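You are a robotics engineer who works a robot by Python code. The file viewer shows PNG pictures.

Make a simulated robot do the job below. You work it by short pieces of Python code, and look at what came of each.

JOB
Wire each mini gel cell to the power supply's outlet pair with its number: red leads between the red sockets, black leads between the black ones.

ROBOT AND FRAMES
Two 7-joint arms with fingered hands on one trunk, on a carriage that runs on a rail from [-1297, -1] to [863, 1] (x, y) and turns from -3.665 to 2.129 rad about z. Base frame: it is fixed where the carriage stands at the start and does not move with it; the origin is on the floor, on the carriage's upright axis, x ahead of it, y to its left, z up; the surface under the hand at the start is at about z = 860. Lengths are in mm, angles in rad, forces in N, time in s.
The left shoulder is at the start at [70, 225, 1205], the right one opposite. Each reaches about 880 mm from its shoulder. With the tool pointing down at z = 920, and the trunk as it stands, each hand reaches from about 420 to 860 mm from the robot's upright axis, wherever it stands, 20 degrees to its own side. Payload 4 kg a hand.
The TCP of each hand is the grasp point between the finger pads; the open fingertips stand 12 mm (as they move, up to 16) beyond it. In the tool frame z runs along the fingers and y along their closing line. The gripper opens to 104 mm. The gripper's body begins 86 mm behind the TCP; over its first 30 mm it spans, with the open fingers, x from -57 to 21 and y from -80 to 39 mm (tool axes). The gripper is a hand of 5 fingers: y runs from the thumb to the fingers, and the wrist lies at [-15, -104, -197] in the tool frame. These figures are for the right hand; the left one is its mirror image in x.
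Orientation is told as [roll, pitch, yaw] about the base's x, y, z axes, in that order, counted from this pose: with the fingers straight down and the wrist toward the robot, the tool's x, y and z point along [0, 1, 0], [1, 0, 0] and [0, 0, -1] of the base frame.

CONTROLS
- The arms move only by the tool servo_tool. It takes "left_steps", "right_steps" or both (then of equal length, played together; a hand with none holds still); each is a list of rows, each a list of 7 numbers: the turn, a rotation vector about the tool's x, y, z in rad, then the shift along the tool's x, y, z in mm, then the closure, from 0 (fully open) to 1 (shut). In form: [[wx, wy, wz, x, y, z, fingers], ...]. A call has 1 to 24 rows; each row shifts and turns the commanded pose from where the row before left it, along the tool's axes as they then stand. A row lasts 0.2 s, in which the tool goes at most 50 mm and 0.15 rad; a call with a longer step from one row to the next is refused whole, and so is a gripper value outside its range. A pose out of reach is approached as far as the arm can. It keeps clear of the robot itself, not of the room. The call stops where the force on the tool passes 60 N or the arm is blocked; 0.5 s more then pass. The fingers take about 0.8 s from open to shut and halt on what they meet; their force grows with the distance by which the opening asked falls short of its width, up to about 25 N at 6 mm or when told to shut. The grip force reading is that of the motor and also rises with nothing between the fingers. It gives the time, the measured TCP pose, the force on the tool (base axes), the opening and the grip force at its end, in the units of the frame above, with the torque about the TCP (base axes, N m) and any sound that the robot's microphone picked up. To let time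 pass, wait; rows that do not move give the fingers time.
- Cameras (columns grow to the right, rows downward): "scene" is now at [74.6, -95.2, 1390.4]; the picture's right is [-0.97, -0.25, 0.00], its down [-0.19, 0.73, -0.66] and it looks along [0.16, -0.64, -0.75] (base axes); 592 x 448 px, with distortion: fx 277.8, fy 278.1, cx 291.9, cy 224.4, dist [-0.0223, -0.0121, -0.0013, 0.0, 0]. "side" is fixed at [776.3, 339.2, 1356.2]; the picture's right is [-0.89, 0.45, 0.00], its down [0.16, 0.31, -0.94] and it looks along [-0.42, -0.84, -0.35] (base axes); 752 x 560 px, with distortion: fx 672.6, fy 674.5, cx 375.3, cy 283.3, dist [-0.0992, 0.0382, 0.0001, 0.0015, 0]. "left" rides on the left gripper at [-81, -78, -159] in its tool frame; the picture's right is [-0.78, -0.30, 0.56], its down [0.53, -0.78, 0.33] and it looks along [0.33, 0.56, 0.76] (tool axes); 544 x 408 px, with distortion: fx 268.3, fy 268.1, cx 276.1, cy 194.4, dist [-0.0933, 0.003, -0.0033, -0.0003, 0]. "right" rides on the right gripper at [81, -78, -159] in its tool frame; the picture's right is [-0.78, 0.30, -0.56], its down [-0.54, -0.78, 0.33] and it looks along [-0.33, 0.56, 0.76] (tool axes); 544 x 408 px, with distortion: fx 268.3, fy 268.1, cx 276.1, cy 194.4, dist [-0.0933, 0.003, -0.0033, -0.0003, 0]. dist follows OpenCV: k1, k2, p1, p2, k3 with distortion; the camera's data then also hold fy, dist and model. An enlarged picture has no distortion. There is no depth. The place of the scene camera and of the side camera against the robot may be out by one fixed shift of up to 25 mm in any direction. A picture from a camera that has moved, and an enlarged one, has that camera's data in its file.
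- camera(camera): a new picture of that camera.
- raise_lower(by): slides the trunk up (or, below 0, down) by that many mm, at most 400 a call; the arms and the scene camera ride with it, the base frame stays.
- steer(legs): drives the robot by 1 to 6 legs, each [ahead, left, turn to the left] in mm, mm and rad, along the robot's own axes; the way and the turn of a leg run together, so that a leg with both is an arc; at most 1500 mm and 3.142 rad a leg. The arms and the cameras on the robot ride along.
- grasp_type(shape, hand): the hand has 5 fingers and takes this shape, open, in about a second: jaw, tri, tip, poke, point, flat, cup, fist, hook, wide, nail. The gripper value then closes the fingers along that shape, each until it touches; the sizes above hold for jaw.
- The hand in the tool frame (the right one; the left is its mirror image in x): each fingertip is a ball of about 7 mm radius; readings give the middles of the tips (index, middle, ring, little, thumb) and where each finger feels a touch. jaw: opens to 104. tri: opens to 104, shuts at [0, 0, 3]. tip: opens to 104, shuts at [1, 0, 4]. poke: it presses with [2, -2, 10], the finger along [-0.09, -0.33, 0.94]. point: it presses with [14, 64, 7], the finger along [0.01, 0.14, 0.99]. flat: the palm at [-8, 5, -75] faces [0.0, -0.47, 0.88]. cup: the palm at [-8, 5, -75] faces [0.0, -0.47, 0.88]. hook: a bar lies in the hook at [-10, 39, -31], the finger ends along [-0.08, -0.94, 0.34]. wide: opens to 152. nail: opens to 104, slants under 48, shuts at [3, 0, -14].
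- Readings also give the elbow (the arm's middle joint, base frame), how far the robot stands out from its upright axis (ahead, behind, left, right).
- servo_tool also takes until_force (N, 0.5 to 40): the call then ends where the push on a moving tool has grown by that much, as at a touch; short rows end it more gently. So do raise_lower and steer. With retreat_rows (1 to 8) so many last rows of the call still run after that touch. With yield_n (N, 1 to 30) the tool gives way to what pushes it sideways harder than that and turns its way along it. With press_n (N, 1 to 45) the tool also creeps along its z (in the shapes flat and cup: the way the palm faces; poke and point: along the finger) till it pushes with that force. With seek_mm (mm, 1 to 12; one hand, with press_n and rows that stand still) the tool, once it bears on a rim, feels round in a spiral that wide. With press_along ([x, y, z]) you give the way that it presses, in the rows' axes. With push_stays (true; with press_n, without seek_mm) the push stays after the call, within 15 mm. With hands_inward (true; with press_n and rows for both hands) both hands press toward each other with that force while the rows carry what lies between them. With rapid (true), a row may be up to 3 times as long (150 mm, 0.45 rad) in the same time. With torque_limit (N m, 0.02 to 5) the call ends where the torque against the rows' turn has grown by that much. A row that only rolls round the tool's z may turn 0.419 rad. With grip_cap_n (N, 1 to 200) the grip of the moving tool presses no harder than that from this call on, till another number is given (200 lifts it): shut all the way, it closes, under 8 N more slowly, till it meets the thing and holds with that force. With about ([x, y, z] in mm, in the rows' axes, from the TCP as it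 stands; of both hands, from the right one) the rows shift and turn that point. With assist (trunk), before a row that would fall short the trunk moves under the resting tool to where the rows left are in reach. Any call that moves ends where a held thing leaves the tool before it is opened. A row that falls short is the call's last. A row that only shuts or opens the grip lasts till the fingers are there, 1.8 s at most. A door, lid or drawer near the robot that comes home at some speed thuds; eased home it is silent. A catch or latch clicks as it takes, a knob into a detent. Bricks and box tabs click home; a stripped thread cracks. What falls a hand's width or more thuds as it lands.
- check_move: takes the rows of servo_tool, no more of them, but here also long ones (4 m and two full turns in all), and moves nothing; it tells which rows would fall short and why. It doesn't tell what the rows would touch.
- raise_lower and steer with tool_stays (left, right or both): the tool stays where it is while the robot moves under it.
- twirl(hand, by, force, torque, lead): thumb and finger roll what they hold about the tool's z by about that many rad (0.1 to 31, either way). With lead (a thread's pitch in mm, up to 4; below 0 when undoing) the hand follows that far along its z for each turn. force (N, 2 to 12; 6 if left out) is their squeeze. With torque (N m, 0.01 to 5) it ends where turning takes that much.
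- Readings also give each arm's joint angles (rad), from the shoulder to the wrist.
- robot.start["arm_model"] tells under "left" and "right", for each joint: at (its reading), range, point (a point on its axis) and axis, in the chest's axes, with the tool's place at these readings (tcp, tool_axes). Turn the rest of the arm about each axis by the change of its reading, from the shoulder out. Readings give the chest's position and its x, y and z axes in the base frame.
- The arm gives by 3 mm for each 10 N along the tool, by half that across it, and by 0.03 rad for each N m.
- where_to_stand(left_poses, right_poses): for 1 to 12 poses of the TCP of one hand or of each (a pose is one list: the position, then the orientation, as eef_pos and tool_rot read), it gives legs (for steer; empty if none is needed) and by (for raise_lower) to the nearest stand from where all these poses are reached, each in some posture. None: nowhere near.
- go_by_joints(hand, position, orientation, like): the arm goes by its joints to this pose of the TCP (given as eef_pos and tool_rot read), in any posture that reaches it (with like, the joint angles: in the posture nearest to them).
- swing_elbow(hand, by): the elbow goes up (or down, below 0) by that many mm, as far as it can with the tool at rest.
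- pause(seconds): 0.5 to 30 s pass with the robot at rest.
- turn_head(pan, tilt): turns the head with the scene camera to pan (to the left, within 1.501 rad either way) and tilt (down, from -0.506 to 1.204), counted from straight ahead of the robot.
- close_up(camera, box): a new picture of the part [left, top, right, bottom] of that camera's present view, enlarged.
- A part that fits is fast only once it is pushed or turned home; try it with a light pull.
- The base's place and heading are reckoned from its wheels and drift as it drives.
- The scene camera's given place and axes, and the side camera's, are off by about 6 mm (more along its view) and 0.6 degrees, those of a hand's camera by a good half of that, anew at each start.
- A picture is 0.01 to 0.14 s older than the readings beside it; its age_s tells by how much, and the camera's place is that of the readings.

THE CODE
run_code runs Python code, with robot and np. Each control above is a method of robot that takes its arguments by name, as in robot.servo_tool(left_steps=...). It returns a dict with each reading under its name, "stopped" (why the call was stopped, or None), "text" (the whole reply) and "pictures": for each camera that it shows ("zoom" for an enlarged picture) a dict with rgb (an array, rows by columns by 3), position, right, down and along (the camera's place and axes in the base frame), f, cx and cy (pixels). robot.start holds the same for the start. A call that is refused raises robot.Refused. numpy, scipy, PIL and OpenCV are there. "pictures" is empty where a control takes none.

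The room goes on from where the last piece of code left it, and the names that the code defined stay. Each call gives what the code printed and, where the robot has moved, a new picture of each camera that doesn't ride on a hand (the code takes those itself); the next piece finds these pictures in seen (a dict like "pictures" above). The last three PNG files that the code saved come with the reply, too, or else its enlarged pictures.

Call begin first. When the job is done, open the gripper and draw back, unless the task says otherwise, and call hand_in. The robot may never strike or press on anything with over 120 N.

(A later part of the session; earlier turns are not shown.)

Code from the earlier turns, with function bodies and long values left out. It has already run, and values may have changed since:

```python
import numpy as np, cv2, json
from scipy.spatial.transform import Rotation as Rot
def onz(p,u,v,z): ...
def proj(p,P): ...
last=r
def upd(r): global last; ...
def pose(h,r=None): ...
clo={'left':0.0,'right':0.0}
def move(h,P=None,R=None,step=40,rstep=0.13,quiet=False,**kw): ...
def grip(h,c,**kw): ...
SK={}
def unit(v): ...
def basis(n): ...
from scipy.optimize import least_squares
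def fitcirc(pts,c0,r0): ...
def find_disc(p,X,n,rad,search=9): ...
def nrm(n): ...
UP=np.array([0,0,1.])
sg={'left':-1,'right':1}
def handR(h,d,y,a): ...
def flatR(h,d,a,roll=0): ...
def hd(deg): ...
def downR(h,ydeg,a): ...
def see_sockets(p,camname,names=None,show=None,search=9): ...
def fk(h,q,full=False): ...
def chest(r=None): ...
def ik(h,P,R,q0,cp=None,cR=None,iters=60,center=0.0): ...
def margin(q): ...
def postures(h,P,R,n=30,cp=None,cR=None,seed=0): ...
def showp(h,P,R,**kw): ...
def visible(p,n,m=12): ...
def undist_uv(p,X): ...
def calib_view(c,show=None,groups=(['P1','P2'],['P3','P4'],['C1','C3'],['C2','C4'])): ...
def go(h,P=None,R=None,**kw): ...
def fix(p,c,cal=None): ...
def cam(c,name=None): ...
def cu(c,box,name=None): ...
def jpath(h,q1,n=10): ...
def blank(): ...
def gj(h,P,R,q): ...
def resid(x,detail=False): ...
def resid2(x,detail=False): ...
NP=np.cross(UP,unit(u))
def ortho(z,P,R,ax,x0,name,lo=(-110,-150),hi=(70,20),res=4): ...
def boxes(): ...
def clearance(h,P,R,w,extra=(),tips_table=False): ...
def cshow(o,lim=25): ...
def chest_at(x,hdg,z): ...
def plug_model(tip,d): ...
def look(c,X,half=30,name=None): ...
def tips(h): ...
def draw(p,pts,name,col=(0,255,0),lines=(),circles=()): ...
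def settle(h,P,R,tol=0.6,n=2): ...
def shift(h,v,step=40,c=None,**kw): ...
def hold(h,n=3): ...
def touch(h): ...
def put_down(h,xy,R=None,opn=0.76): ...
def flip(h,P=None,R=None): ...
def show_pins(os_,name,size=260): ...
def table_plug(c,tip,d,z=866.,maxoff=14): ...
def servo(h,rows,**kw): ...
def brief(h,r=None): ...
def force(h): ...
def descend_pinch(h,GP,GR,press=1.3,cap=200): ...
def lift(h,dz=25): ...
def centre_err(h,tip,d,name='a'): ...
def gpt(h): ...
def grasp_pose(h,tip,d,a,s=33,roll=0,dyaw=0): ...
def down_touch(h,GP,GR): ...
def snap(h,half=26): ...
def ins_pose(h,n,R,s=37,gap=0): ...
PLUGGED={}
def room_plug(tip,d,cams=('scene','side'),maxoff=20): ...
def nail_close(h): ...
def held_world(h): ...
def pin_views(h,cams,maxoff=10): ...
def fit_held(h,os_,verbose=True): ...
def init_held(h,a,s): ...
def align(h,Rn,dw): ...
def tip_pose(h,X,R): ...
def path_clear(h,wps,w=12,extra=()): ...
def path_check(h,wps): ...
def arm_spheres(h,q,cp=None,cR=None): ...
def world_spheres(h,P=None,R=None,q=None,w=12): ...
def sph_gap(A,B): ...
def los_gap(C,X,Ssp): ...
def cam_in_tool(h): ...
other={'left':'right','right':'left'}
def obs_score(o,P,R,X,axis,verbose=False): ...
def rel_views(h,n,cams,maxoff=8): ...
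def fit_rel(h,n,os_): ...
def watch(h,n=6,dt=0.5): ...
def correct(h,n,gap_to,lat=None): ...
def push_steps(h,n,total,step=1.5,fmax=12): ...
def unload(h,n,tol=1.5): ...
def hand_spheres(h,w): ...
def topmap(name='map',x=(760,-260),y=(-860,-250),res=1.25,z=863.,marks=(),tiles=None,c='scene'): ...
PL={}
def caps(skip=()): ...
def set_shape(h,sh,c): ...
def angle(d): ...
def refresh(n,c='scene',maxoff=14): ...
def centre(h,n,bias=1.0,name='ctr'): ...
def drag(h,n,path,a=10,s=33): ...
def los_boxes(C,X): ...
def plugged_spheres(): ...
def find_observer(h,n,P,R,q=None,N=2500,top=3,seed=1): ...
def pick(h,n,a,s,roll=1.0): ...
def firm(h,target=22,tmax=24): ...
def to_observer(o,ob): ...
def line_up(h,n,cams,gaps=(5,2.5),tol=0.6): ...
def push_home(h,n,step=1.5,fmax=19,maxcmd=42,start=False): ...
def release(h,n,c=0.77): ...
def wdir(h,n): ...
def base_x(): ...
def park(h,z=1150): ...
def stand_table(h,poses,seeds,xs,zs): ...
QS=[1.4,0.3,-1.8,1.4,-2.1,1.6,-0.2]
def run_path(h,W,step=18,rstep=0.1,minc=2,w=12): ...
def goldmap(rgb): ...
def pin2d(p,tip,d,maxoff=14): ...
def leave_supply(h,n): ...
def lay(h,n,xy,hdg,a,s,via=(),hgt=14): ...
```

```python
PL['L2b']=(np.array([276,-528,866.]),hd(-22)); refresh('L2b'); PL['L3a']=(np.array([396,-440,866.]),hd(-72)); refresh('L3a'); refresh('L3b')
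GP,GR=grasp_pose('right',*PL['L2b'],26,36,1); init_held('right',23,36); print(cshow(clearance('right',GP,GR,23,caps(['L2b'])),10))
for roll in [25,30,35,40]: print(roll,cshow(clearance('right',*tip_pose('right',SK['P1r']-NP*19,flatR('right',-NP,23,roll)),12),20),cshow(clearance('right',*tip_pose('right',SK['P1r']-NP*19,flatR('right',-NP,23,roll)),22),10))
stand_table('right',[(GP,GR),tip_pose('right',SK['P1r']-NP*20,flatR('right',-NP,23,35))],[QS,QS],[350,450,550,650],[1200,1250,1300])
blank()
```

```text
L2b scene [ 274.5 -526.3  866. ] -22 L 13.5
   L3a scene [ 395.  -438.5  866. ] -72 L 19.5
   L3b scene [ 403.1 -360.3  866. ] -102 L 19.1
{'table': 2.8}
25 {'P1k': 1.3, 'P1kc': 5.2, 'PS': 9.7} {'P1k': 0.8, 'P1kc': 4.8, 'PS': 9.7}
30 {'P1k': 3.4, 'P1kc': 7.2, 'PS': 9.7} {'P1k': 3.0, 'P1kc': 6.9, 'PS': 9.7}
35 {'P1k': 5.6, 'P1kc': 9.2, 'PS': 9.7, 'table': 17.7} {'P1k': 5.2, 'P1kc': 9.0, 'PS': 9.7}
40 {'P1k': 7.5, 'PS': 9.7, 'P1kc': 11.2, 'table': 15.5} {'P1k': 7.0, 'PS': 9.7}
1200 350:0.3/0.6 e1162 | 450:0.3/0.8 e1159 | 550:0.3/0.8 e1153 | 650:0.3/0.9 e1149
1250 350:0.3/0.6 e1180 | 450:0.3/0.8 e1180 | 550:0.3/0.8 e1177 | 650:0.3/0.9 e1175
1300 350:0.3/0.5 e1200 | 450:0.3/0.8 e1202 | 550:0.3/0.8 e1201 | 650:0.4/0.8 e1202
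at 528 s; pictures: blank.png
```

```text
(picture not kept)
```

```python
WT=[np.eye(3),np.zeros(3)]
_fix=fix
def fix(p,c,cal=None):
    q=_fix(p,c,cal)
    if c=='side':
        q['position']=WT[0]@q['position']+WT[1]
        for k in('right','down','along'): q[k]=WT[0]@q[k]
    return q
def disc_errors(c='scene',search=9,groups=(['P1','P2'],['P3','P4'],['C1','C3'],['C2','C4'])):
    p=cam(c); out={}
    for grp in groups:
        ns=[n for n in SK if n[:2] in grp and visible(p,n) and n not in PLUGGED]
        if not ns: continue
        uv=np.array([proj(p,SK[n]) for n in ns]); lo=np.maximum(uv.min(0)-22,0); hi=np.minimum(uv.max(0)+22,[p['rgb'].shape[1],p['rgb'].shape[0]]); z=cu(c,[*lo,*hi])
        for o in see_sockets(z,c,ns,search=search): out[o['n']]=onz(z,*o['uv'],SK[o['n']][2])
    return out
def relocalize(apply=True):
    global NP
    m=disc_errors(); A=np.array([SK[n] for n in m]); B=np.array([m[n] for n in m]); c=A.mean(0)
    s=least_squares(lambda x:((A-c)@Rot.from_rotvec([0,0,x[2]]).as_matrix().T+c+[x[0],x[1],0]-B)[:,:2].ravel(),np.zeros(3),loss='soft_l1',f_scale=0.5)
    print('  reloc %d discs: shift'%len(m),s.x[:2],'turn %.1f mrad'%(s.x[2]*1000),'res',{n:np.round(r_,1).tolist() for n,r_ in zip(m,-s.fun.reshape(-1,2)) if np.abs(r_).max()>0.5})
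    if not apply: return
    R=Rot.from_rotvec([0,0,s.x[2]]).as_matrix(); t=c+[s.x[0],s.x[1],0]-R@c
    for n in SK: SK[n]=R@SK[n]+t
    for n,(a,d) in PL.items(): PL[n]=(R@a+t,R@d)
    NP=R@NP; WT[0],WT[1]=R@WT[0],R@WT[1]+t
def stand(x=None,z=None):
    if z is not None and abs(z-last['chest position'][2])>5: upd(robot.raise_lower(by=float(z-last['chest position'][2])))
    if x is not None: r=upd(robot.steer(legs=[[0,float(x-base_x()),0]])); print('  stopped',r['stopped'])
    hold('left',2); print('  base',last['robot x, y, heading'],last['chest position']); relocalize()
relocalize(False); stand(480,1270); blank()
```

```text
reloc 13 discs: shift [ 0.1 -0.1] turn -0.2 mrad res {}
  stopped None
  base [482.4, -2.1, -1.575] [481.3, 0.3, 1270.7]
  reloc 11 discs: shift [ 0.2 -0.1] turn -0.2 mrad res {}
at 532 s; pictures: scene, side, blank.png
```

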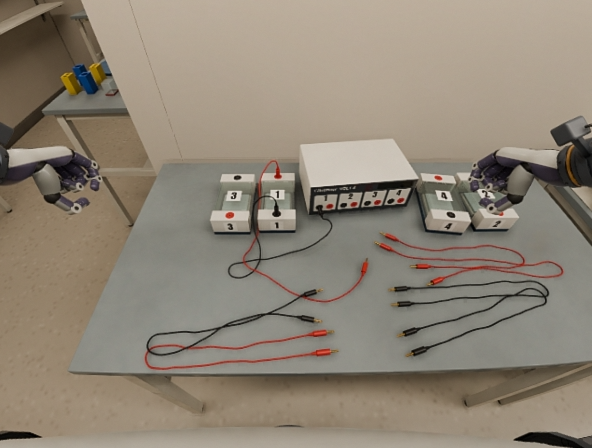

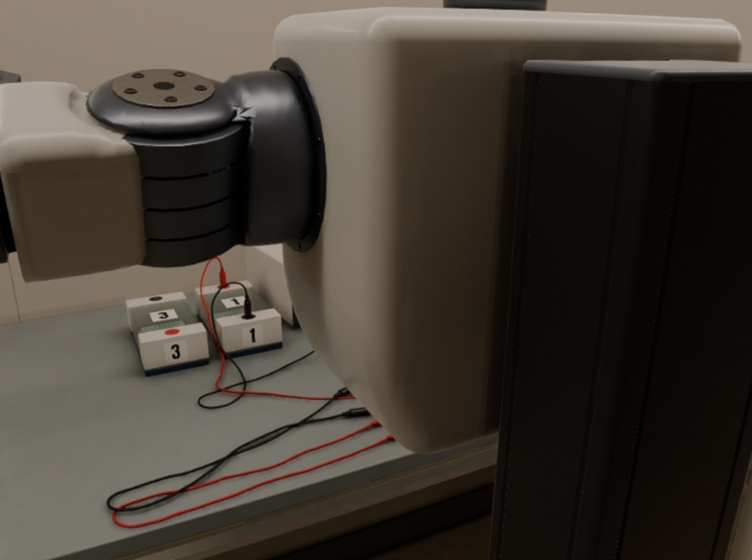

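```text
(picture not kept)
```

```python
refresh('L2b')
GP,GR=grasp_pose('right',*PL['L2b'],26,36,1); init_held('right',23,36); Rs=flatR('right',-NP,23,35); V0=(np.array([230,-520,1060.]),flatR('right',hd(30),20))
W=[V0,(GP+UP*70,GR),(GP,GR),(GP+UP*50,GR),tip_pose('right',SK['P1r']+NP*70+UP*20,Rs),tip_pose('right',SK['P1r']+NP*30,Rs),tip_pose('right',SK['P1r']-NP*20,Rs)]
c=path_clear('right',W,22); t=path_check('right',W); print(c,t)
assert t.startswith('every') and min(c.values())>1.5
go('right',*V0,quiet=True)
pick('right','L2b',26,36); servo('right',[[0,0,0,0,0,0,1.0]]*8,grip_cap_n=200); shift('right',UP*20,step=10); brief('right')
V=pin_views('right',['right','scene']); fit_held('right',V); print(last['right_joint angles'],last['right_elbow'])
```

```text
L2b scene [ 274.8 -526.4  866. ] -22 L 11.3
{'table': 2.9, 'P1k': 5.2, 'P1kc': 8.2, 'PS': 8.7} every row is in reach
  clear {'table': 2.8}
right t 542.5 pos [287.6, -497.0, 854.4] F [0.15, 0.07, 1.18] w 22.5 gf 0.0 
  touch [[-2.7, 21.9, -7.7], None, None, None, None] [array([ 272.1, -485.6,  867.3]), array([ 307. , -499.9,  869.9])]
  hand cam: tip [ 274.4 -525.5  866. ] s 36.1, plug off toward index 1.7, yaw 0.0
right t 546.4 pos [284.2, -495.3, 854.5] F [-0.37, 0.32, 2.75] w 6.3 gf 5.1 
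   [[2.3, 6.1, -11.8], None, None, None, [0.6, -7.6, -12.6]]
right t 548.0 pos [284.8, -496.7, 861.2] F [0.01, 0.24, 0.13] w 5.8 gf 2.6 
   [[3.0, 4.7, -11.5], None, None, None, [2.3, -6.5, -13.2]]
right t 550.5 pos [286.0, -495.3, 880.4] F [-0.2, 0.2, -0.1] w 5.1 gf 11.6 
   no pin in scene None
  held: tip [35.5 -5.2  3.2] sd [1.  1.6 3.5] lean 27.3 side -2.8 s 37.5 axis at grip [  2.2  -3.4 -14. ]
   res [('right', [-0.0, 0.0, -0.0])]
[1.396, 0.386, -2.035, 1.721, -2.046, 1.813, 0.436] [144.1, -382.5, 1210.3]
at 551 s; pictures: scene, side, ctr.png
```

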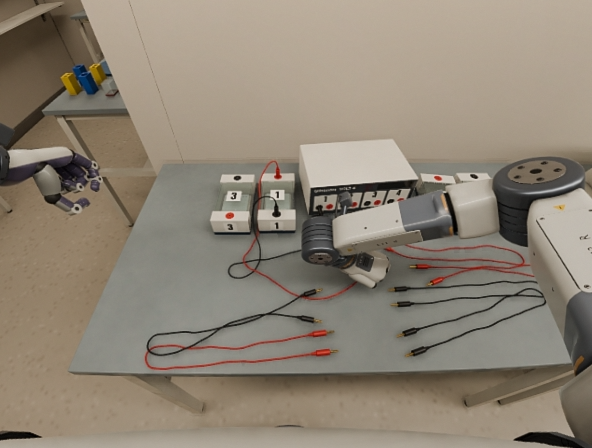

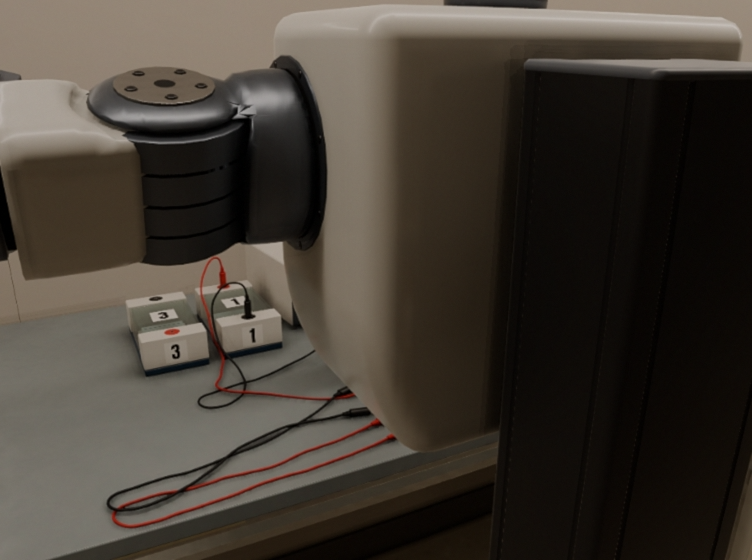

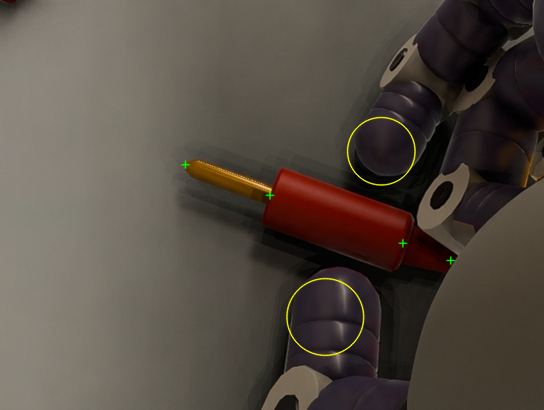

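```python
def supply_approach(h,n,roll=35,via=()):
    Rs=align(h,flatR(h,-NP,24,roll),-NP); t,d=held_world(h)
    run_path(h,[tip_pose(h,t+UP*25,pose(h)[1])]+list(via)+[tip_pose(h,SK[n]+NP*60+UP*25,Rs),tip_pose(h,SK[n]+NP*20,Rs)])
    return find_observer(h,n,*tip_pose(h,SK[n]+NP*3,Rs),N=12000,top=4)
OB=supply_approach('right','P1r')
```

```text
path {'P1kc': 9.9, 'table': 16.8, 'P1k': 26.1} every row is in reach
right t 554.6 pos [358.7, -625.8, 886.8] F [0.4, -0.7, 0.1] w 5.1 gf 10.5 
  q [1.445, 0.529, -1.944, 1.539, -2.068, 1.037, -0.131] elbow [96.7, -365.5, 1225.1] [[3.6, 4.3, -10.9], None, None, None, [2.7, -7.1, -13.0]]
  obs [ 650.3 -523.9  914.5] [-0.61, -0.23, -1.63] {'los': 7.6, 'az': 75.0, 'el': 30.5, 'dist': 448.3, 'clear': 47.7, 'gap': 272.5, 'margin': 0.6}
  obs [ 540.3 -482.7  980.4] [-1.19, 0.29, -2.0] {'los': 11.7, 'az': 65.0, 'el': 19.8, 'dist': 418.5, 'clear': 72.3, 'gap': 157.0, 'margin': 0.8}
  obs [ 618.  -490.9  912.7] [-0.76, -0.11, -1.84] {'los': 7.7, 'az': 74.8, 'el': 29.4, 'dist': 456.7, 'clear': 46.8, 'gap': 242.9, 'margin': 0.6}
  obs [ 665.9 -513.3  911.1] [-0.62, -0.14, -1.56] {'los': 7.7, 'az': 74.8, 'el': 29.4, 'dist': 456.7, 'clear': 50.5, 'gap': 291.3, 'margin': 0.5}
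at 555 s; pictures: scene, side
```

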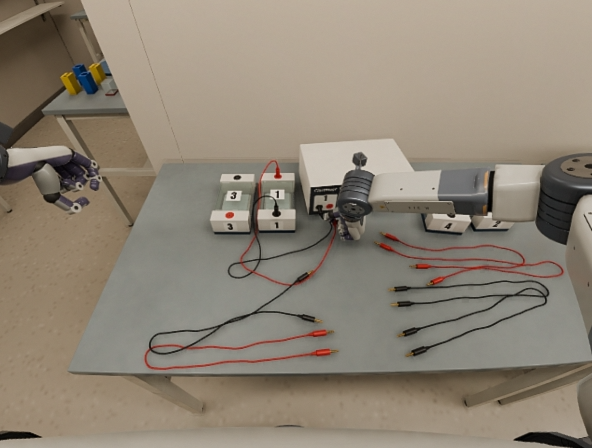

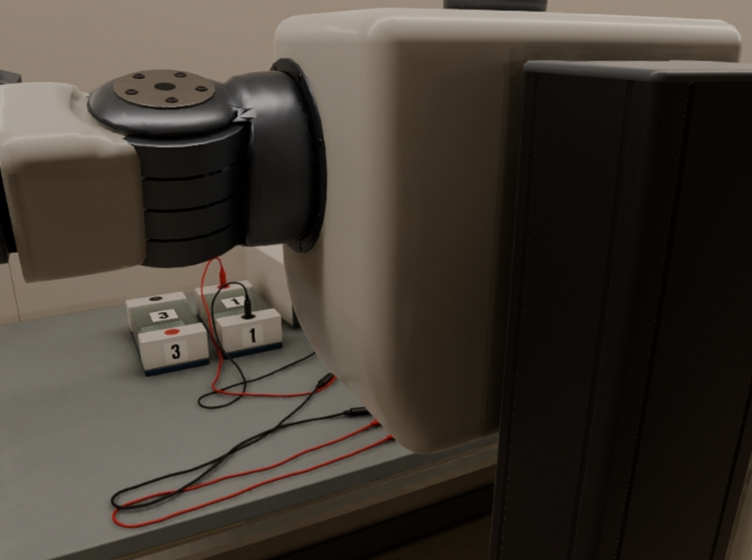

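```python
to_observer('left',OB[1])
gap,lat,d=fit_rel('right','P1r',rel_views('right','P1r',['right','left','scene']))
```

```text
obs path {} every row is in reach
  gap to other arm 157
   right disc (array([ 0.3,  0. , -3.9]), np.float64(10.21), np.float64(1.0)) pin (np.float64(17.5), np.float64(3.8))
   left disc (array([-0.2, -0. , -1.9]), np.float64(10.1), np.float64(1.0)) pin (np.float64(16.7), np.float64(3.8))
   scene disc (array([0.1, 0. , 0.1]), np.float64(10.03), np.float64(1.0)) pin None
  gap 21.2 lateral [-1.3 -0.1 -0.2] sd [0.1 0.3 0.2] tilt 3.0 [-1.9 -0.1  2.3] res [('right', [0.0, -0.2, 0.0]), ('left', [-0.0, 0.2, 0.1])]
at 559 s; pictures: scene, side, rel.png
```

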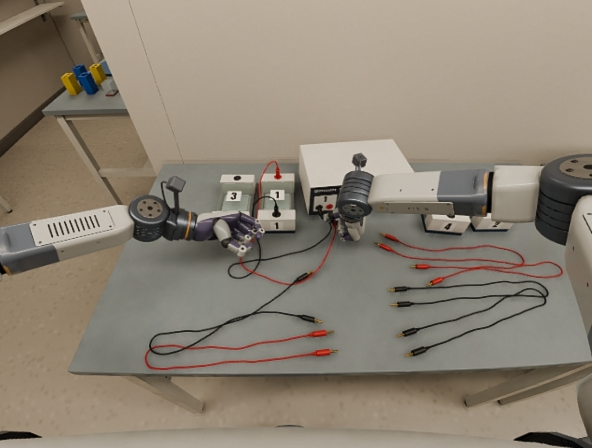

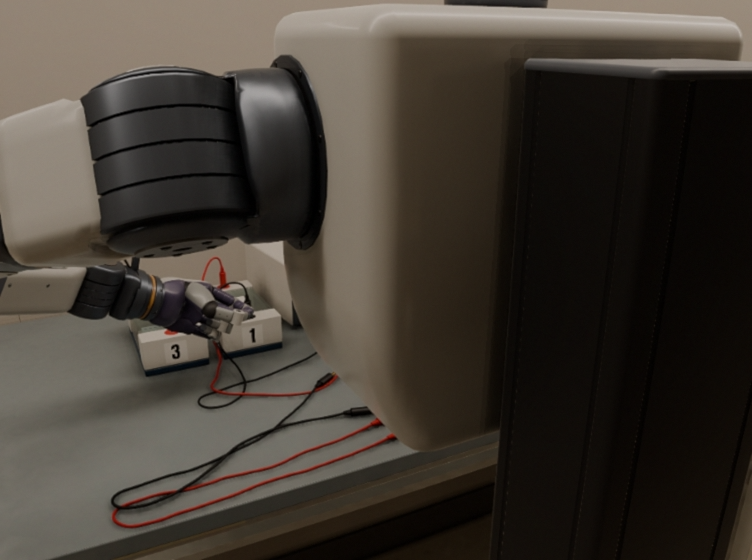

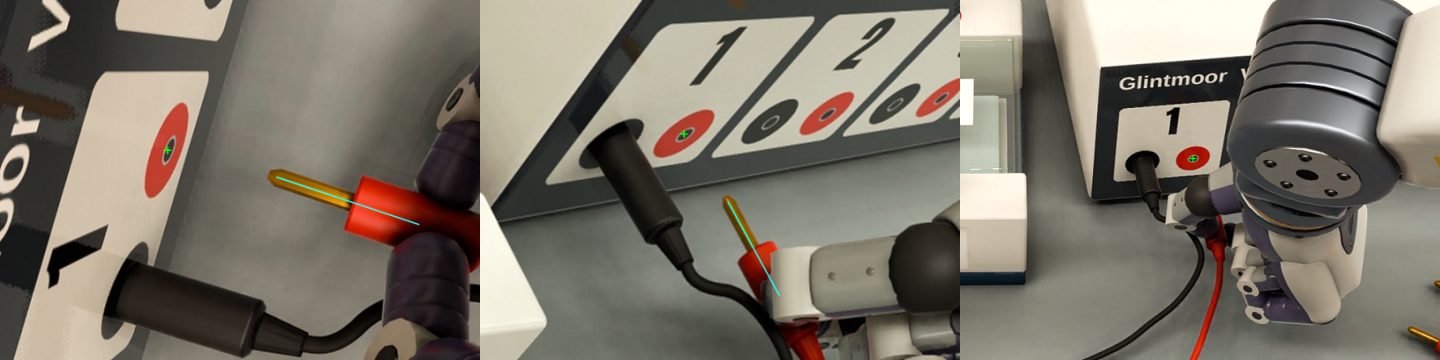

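```python
def insert(h,n,gaps=(10,3),minc=1.0,cams=None):
    gap,lat=line_up(h,n,cams or [h,other[h]],gaps=gaps)
    c=cshow(clearance(h,pose(h)[0]-nrm(n)*(gap+19),pose(h)[1],12),12); print('  at full depth',c)
    assert np.linalg.norm(lat)<0.9 and all(v>minc for v in c.values())
    return push_home(h,n)
sn,why=insert('right','P1r')
if sn: leave_supply('right','P1r')
look('left',SK['P1r']+NP*20,45,'a');
```

```text
right disc (array([-0.6, -0.1,  0.4]), np.float64(10.07), np.float64(0.99)) pin (np.float64(17.7), np.float64(3.9))
   left disc (array([ 0.5,  0.1, -1.3]), np.float64(10.06), np.float64(1.0)) pin (np.float64(16.6), np.float64(3.9))
  gap 9.7 lateral [0.3 0.  0.1] sd [0.1 0.3 0.2] tilt 0.4 [-0.1 -0.   0.4] res [('right', [0.0, -0.1, -0.0]), ('left', [-0.0, 0.1, 0.0])]
   right disc (array([ 1.3,  0.1, -4.7]), np.float64(10.42), np.float64(0.97)) pin (np.float64(17.9), np.float64(4.0))
   left disc (array([ 0.3,  0. , -1.2]), np.float64(10.09), np.float64(0.97)) pin (np.float64(15.4), np.float64(4.0))
  gap 3.3 lateral [-0.4 -0.  -0.4] sd [0.1 0.3 0.2] tilt 0.1 [-0.1 -0.  -0. ] res [('right', [-0.0, 0.2, -0.0]), ('left', [0.0, -0.2, 0.0])]
  at full depth {'P1k': 7.9, 'PS': 10.1, 'P1kc': 11.6}
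  depth:push/side -1.6:0.2/0.3 -0.8:-0.1/0.2 1.5:0.2/0.1 3.4:0.4/0.7 3.6:0.6/0.7 6.0:1.6/0.5 7.3:2.4/0.7 8.5:3.8/0.7 9.4:3.0/0.8 10.7:2.6/0.7 10.8:2.8/0.6 12.7:4.9/0.5 12.4:6.2/0.5 14.7:7.8/0.8 15.3:9.8/1.6 17.7:8.3/0.6 19.4:8.2/1.2['snap'] 19.9:9.6/1.3
  end: home snapped True gf 24.8 F [0.2 9.7 0.3]
right t 581.2 pos [363.2, -664.3, 888.9] F [1.3, 1.58, -0.16] w 4.3 gf 25.3 
right t 583.3 pos [363.2, -664.6, 889.1] F [0.23, 0.24, -0.21] w 24.8 gf 0.3 
   None
right t 587.9 pos [327.5, -644.3, 941.0] F [-0.02, 0.14, -0.07] w 24.8 gf 0.0
at 589 s; pictures: scene, side, rel.png, a.png
```

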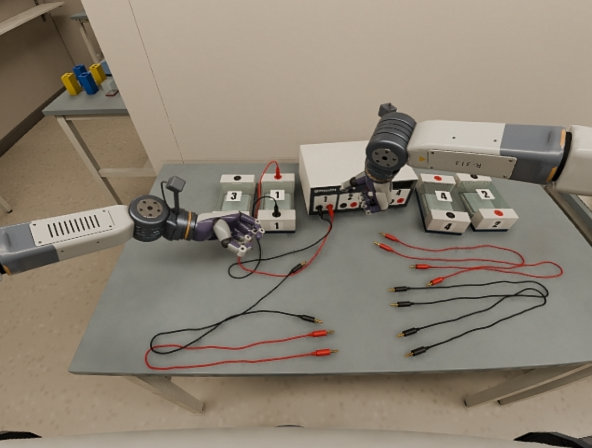

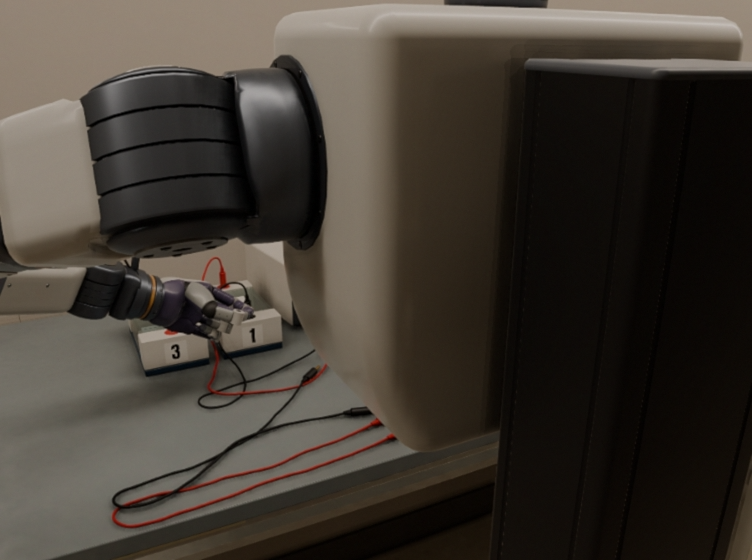

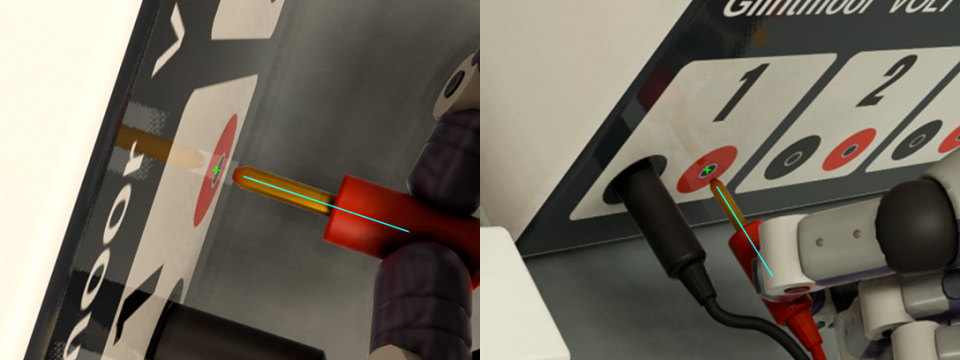

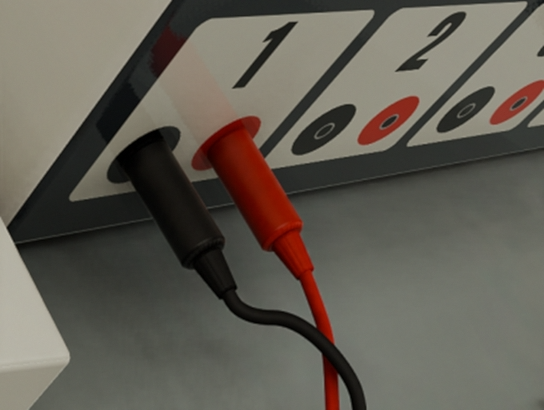

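```python
park('left'); park('right')
topmap(x=(800,240),y=(-700,-250),res=1.2)
p=cam('scene'); look('scene',onz(p,298,268,866),45,'a');
```

```text
parked left [1.953, 1.559, -1.756, 2.065, 1.604, -1.025, 0.651]
  parked right [1.981, 1.543, -1.799, 2.072, -1.552, 1.0, -2.48]
at 598 s; pictures: scene, side, map.png, a.png
```

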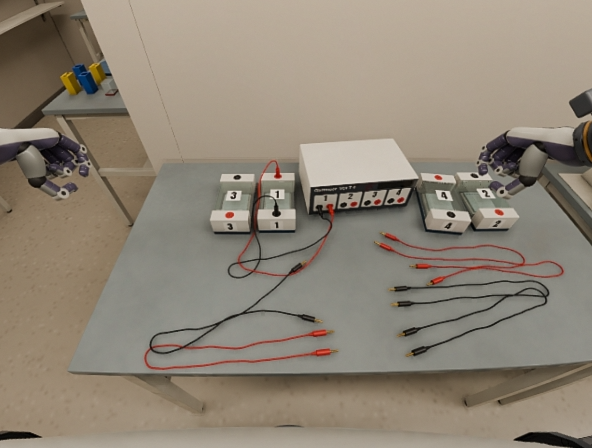

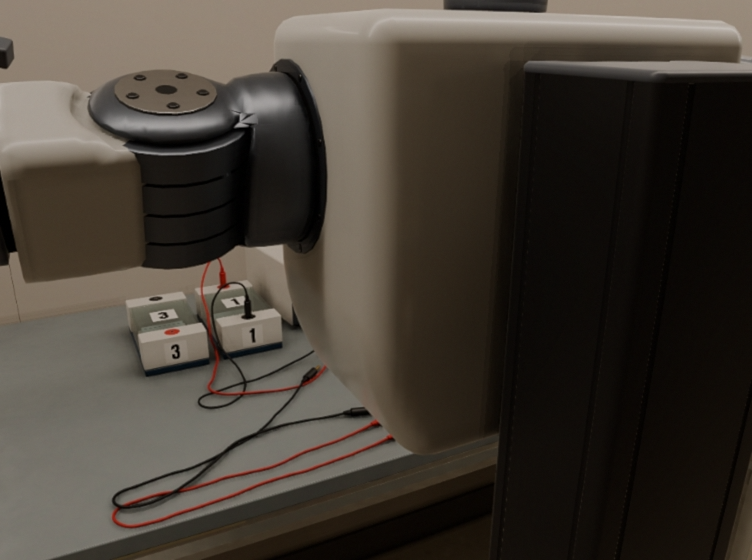

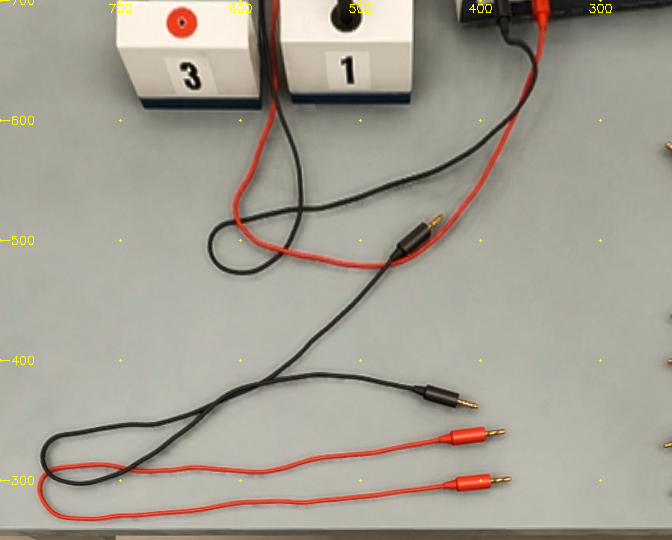

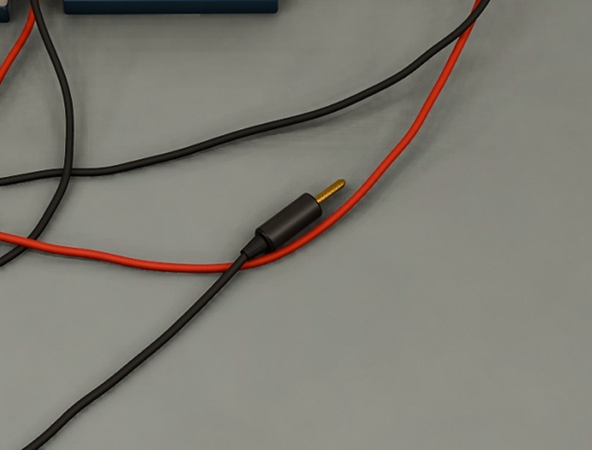

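```python
PL['L3a']=(np.array([432,-522,866.]),hd(-42)); o=refresh('L3a'); z=look('scene',onz(cam('scene'),298,268,866),45)
c1,c2=onz(z,372,181,862),onz(z,400,150,862); print(c1,c2)
t,d=PL['L3a']; e=unit(c2-c1); u=np.cross(e,UP); u*=np.sign(u[1]); print(u*100)
ix=c1+e*((t+d*13-c1)@e)-u*11; ix[2]=868; print('index at',ix)
def shovel(h,ix,u,dist,a=0,lift_to=60):
    set_shape(h,'nail',0.72); y=-unit(u); d=np.cross(y,UP)*(-sg[h]); R=flatR(h,d,a,1.0); P=ix-R@np.array(last[h+'_fingertips'][0]); print('  heading',angle(d),cshow(clearance(h,P,R,28,caps()),10))
    go(h,P+UP*80,R,quiet=True); go(h,P+UP*20,R,step=15,quiet=True); move(h,P+UP*7,R,step=5,quiet=True); settle(h,P+UP*7,R)
    r=shift(h,-UP*11,step=1,until_force=1.5); hold(h); print('  ',touch(h),tips(h)); look(h,tips(h)[0],45,'a'); shift(h,UP*0.6)
    r=shift(h,unit(u)*dist,step=4,until_force=4); brief(h); shift(h,-unit(u)*8+UP*1,step=4); look(h,tips(h)[0],60,'b'); shift(h,UP*lift_to,step=10)
go('left',[520,-480,1040],flatR('left',hd(-60),5),quiet=True)
shovel('left',ix,u,48)
```

```text
L3a scene [ 431.4 -518.5  866. ] -49 L 15.1
[ 419.  -520.6  862. ] [ 406.  -536.5  862. ]
[-77.5  63.3   0. ]
index at [ 425.4 -530.1  868. ]
  heading -39 {'table': 4.4, 'L3ap': 7.3, 'L3a': 9.3}
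  OFF by 3.5 mm 0.003 rad
   [[-6.7, 17.5, -6.2], None, None, None, None] [array([ 425.6, -529.4,  867.4]), array([ 390.6, -501.5,  869.4])]
left t 613.5 pos [371.8, -483.4, 853.2] F [-0.9, -0.5, 0.9] w 29.0 gf 0.1
at 616 s; pictures: scene, side, a.png, b.png
```

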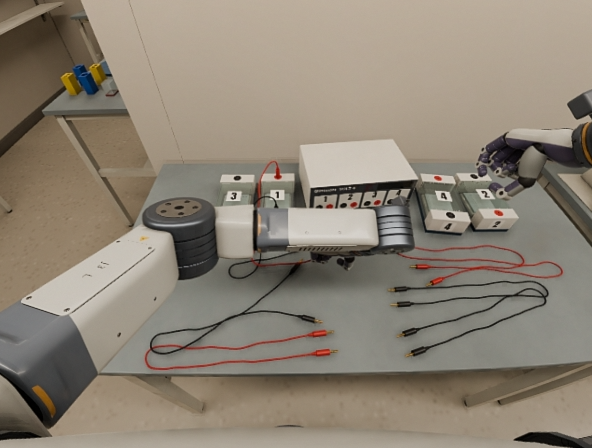

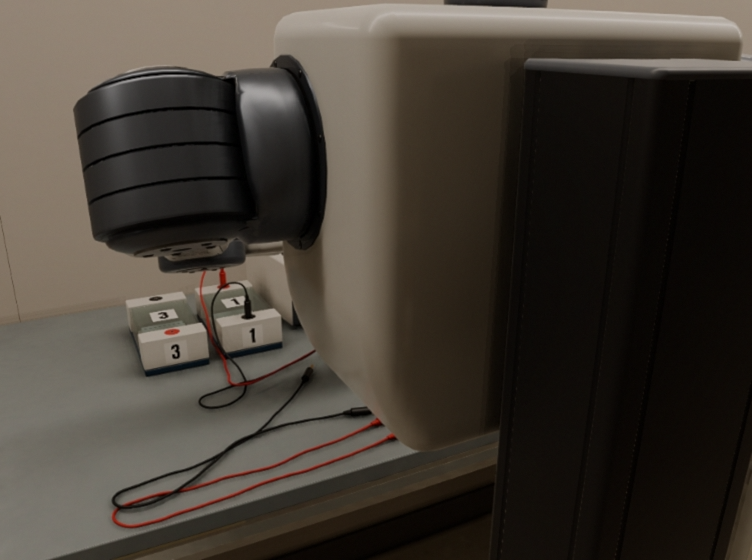

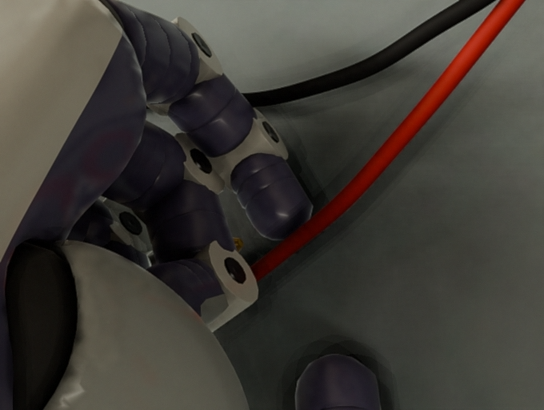

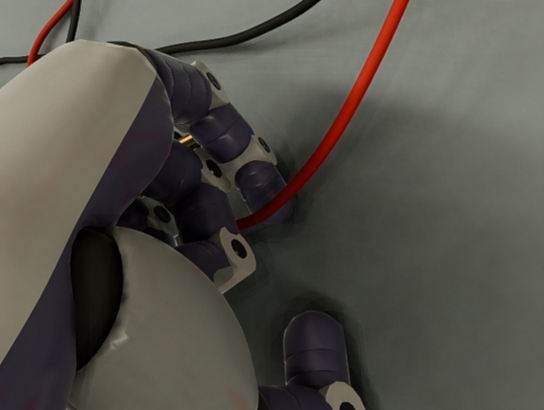

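```python
hold('left'); brief('left'); print(touch('left')); cam('left','a'); look('scene',np.array([430,-510,890.]),110,'b');
```

```text
left t 616.5 pos [378.7, -489.3, 914.8] F [0.11, -0.27, 0.04] w 29.3 gf 0.1 
None
at 617 s; pictures: scene, side, a.png, b.png
```

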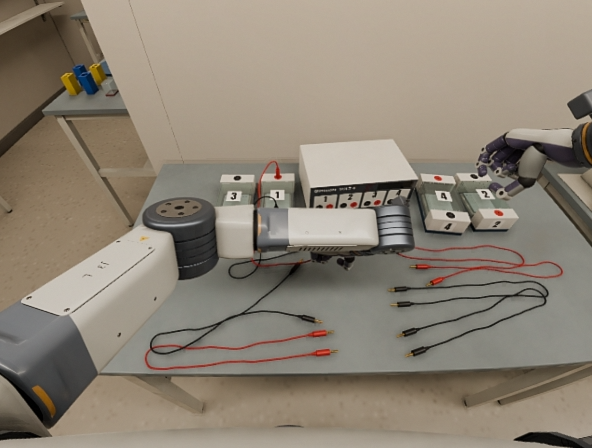

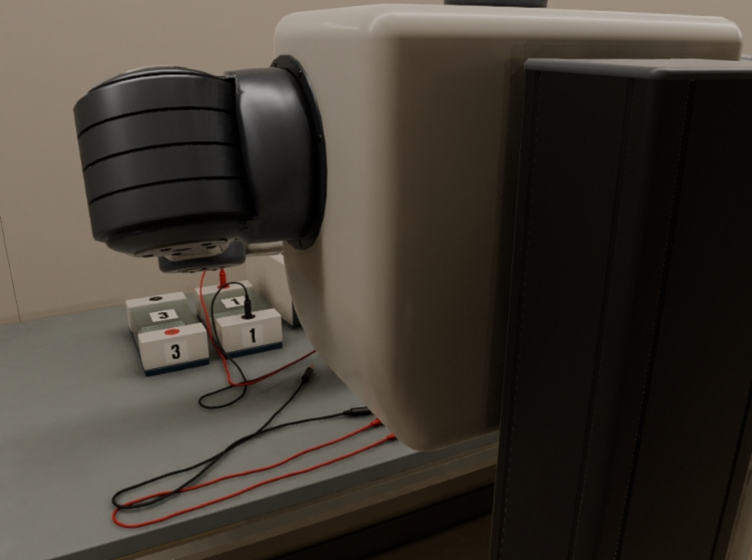

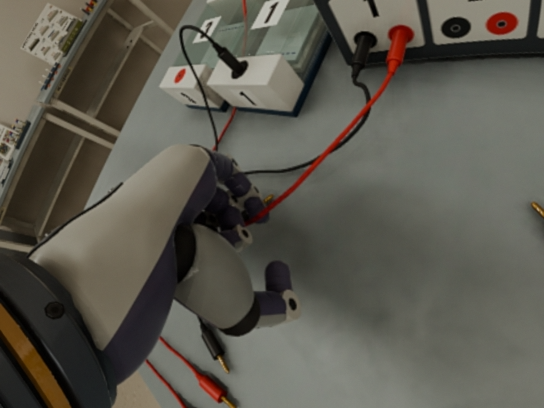

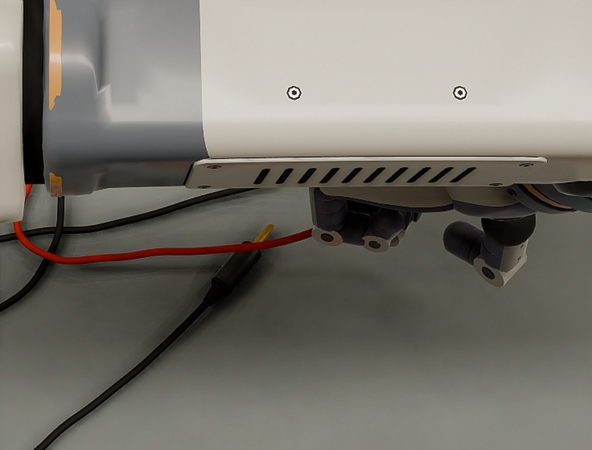

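```python
shift('left',[22,-72,8],step=8,until_force=3); P,R=pose('left'); print(cshow(clearance('left',P,R,70)))
grip('left',0.3); hold('left',4); brief('left'); cam('left','a')
```

```text
{'C1': 19.1}
left t 622.1 pos [400.7, -559.4, 922.8] F [-0.04, 0.03, -0.22] w 74.4 gf 0.1
at 622 s; pictures: scene, side, a.png
```

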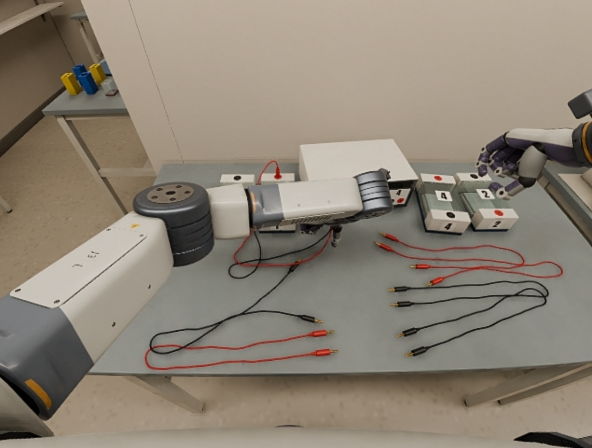

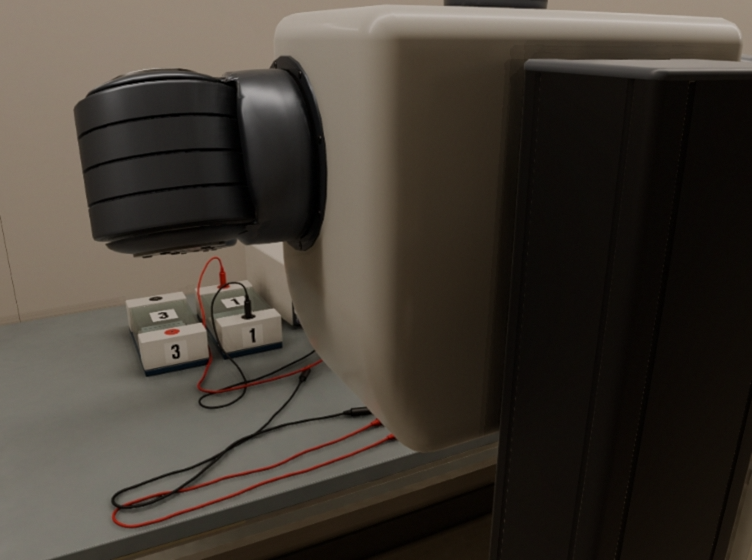

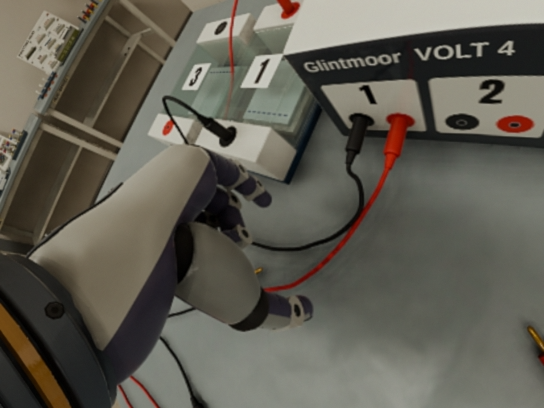

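```python
shift('left',UP*80,step=20); grip('left',0.78); go('left',[680,-460,1080],flatR('left',hd(-70),10),quiet=True)
look('scene',np.array([470,-520,866.]),75,'a'); look('side',np.array([470,-520,866.]),60,'b');
```

```text
at 627 s; pictures: scene, side, a.png, b.png
```

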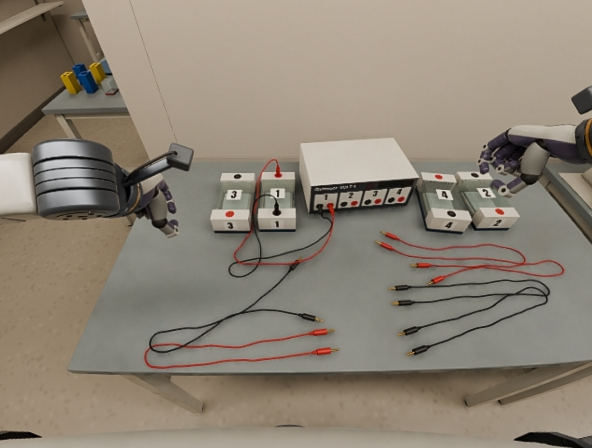

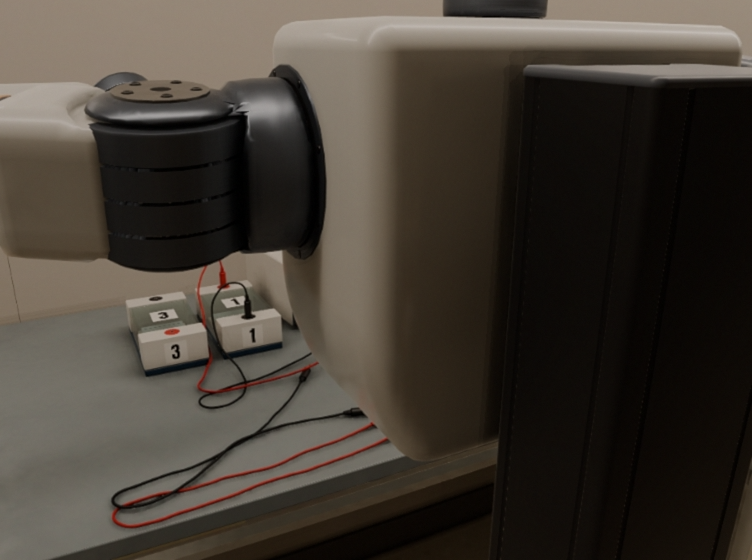

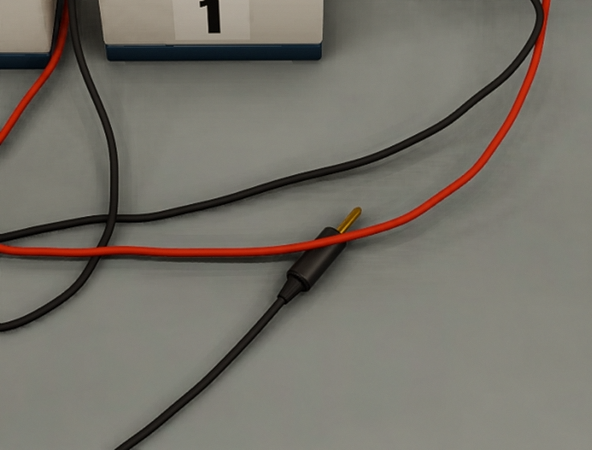

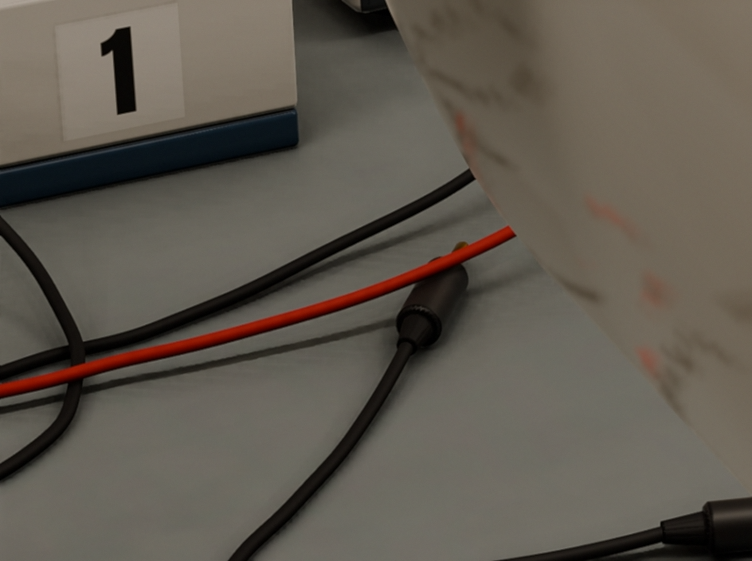

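```python
z=look('scene',np.array([470,-520,866.]),75)
a1,a2=onz(z,235,352,862),onz(z,190,393,862); cp_=(a1+a2)/2; d=unit(a1-a2); print(a1,a2,angle(d))
R=flatR('left',d,0,1.0); cp_[2]=868; P=cp_-R@gpt('left'); print(cshow(clearance('left',P,R,23,caps())))
go('left',P+UP*80,R,quiet=True); go('left',P+UP*22,R,step=15,quiet=True); down_touch('left',P,R); look('left',cp_,40,'a')
dn=(pose('left')[1].T@-UP).tolist(); clo['left']=1.0
servo('left',[[0,0,0,0,0,0,1.0]]*5,grip_cap_n=4,press_n=2,press_along=dn); brief('left'); print(touch('left'))
shift('left',UP*5,step=2.5); hold('left'); brief('left'); print(touch('left')); look('left',cp_+d*15,45,'b');
```

```text
[ 494.9 -461.5  862. ] [ 512.3 -443.4  862. ] -44
{'table': 3.1}
  OFF by 3.9 mm 0.009 rad
left t 635.8 pos [504.5, -450.5, 854.0] F [0.01, 0.28, 1.41] w 23.0 gf 0.1 
  touch [[-6.4, 15.4, -7.6], None, None, None, None] [array([ 516.3, -466.6,  867.8]), array([ 489.4, -438. ,  869.9])]
left t 638.9 pos [504.3, -450.7, 853.8] F [0.21, 0.65, 2.26] w 0.1 gf 4.0 
[None, None, None, None, [0.9, -5.2, -6.2]]
left t 640.3 pos [505.5, -450.1, 856.5] F [0.37, 0.26, 0.15] w 0.1 gf 3.6 
None
at 640 s; pictures: scene, side, a.png, b.png
```

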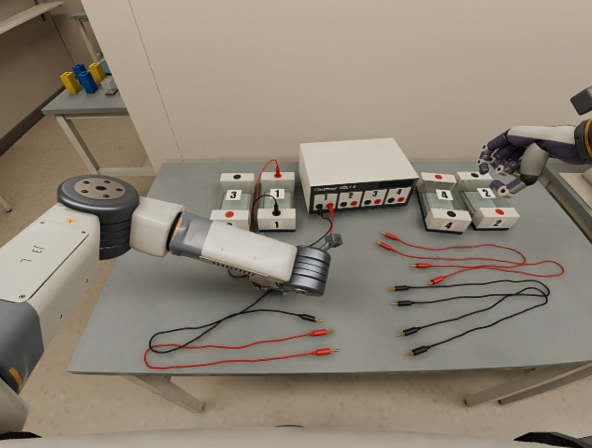

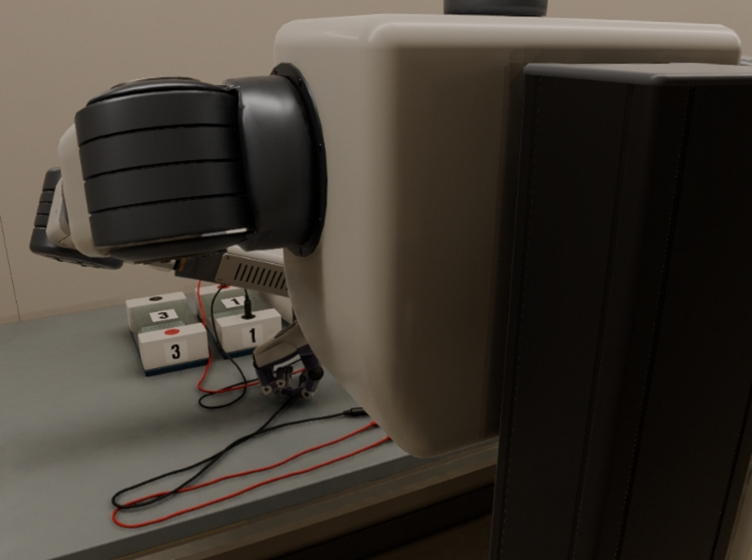

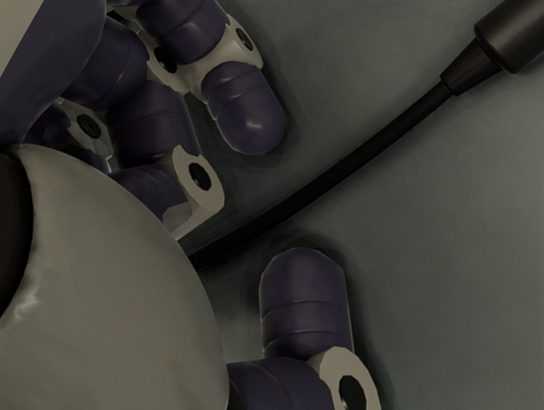

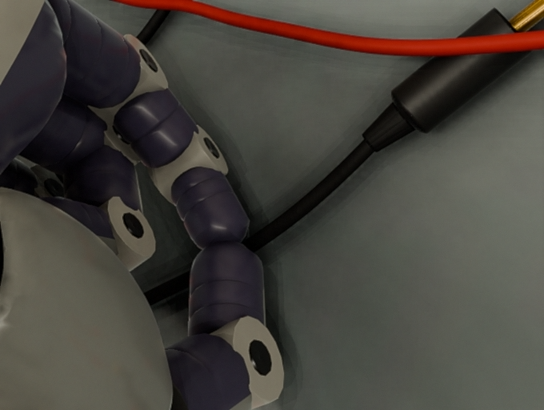

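```python
r=shift('left',-UP*6,step=1,until_force=1.5); hold('left'); print(touch('left'),force('left'),last['left_eef_pos'])
r=shift('left',-d*25,step=4); hold('left'); brief('left'); print(touch('left'))
t,d1,o=table_plug('left',np.array([447,-527,866.])-d*12,hd(-38),maxoff=30); print(t); look('left',cp_+d*15,55,'b');
```

```text
None [-0.1  0.1  0.2] [505.0, -450.2, 854.4]
left t 645.1 pos [522.6, -433.2, 853.8] F [-0.17, 0.01, 0.52] w 0.1 gf 4.4 
None
[ 456.4 -504.4  866. ]
at 645 s; pictures: scene, side, b.png
```

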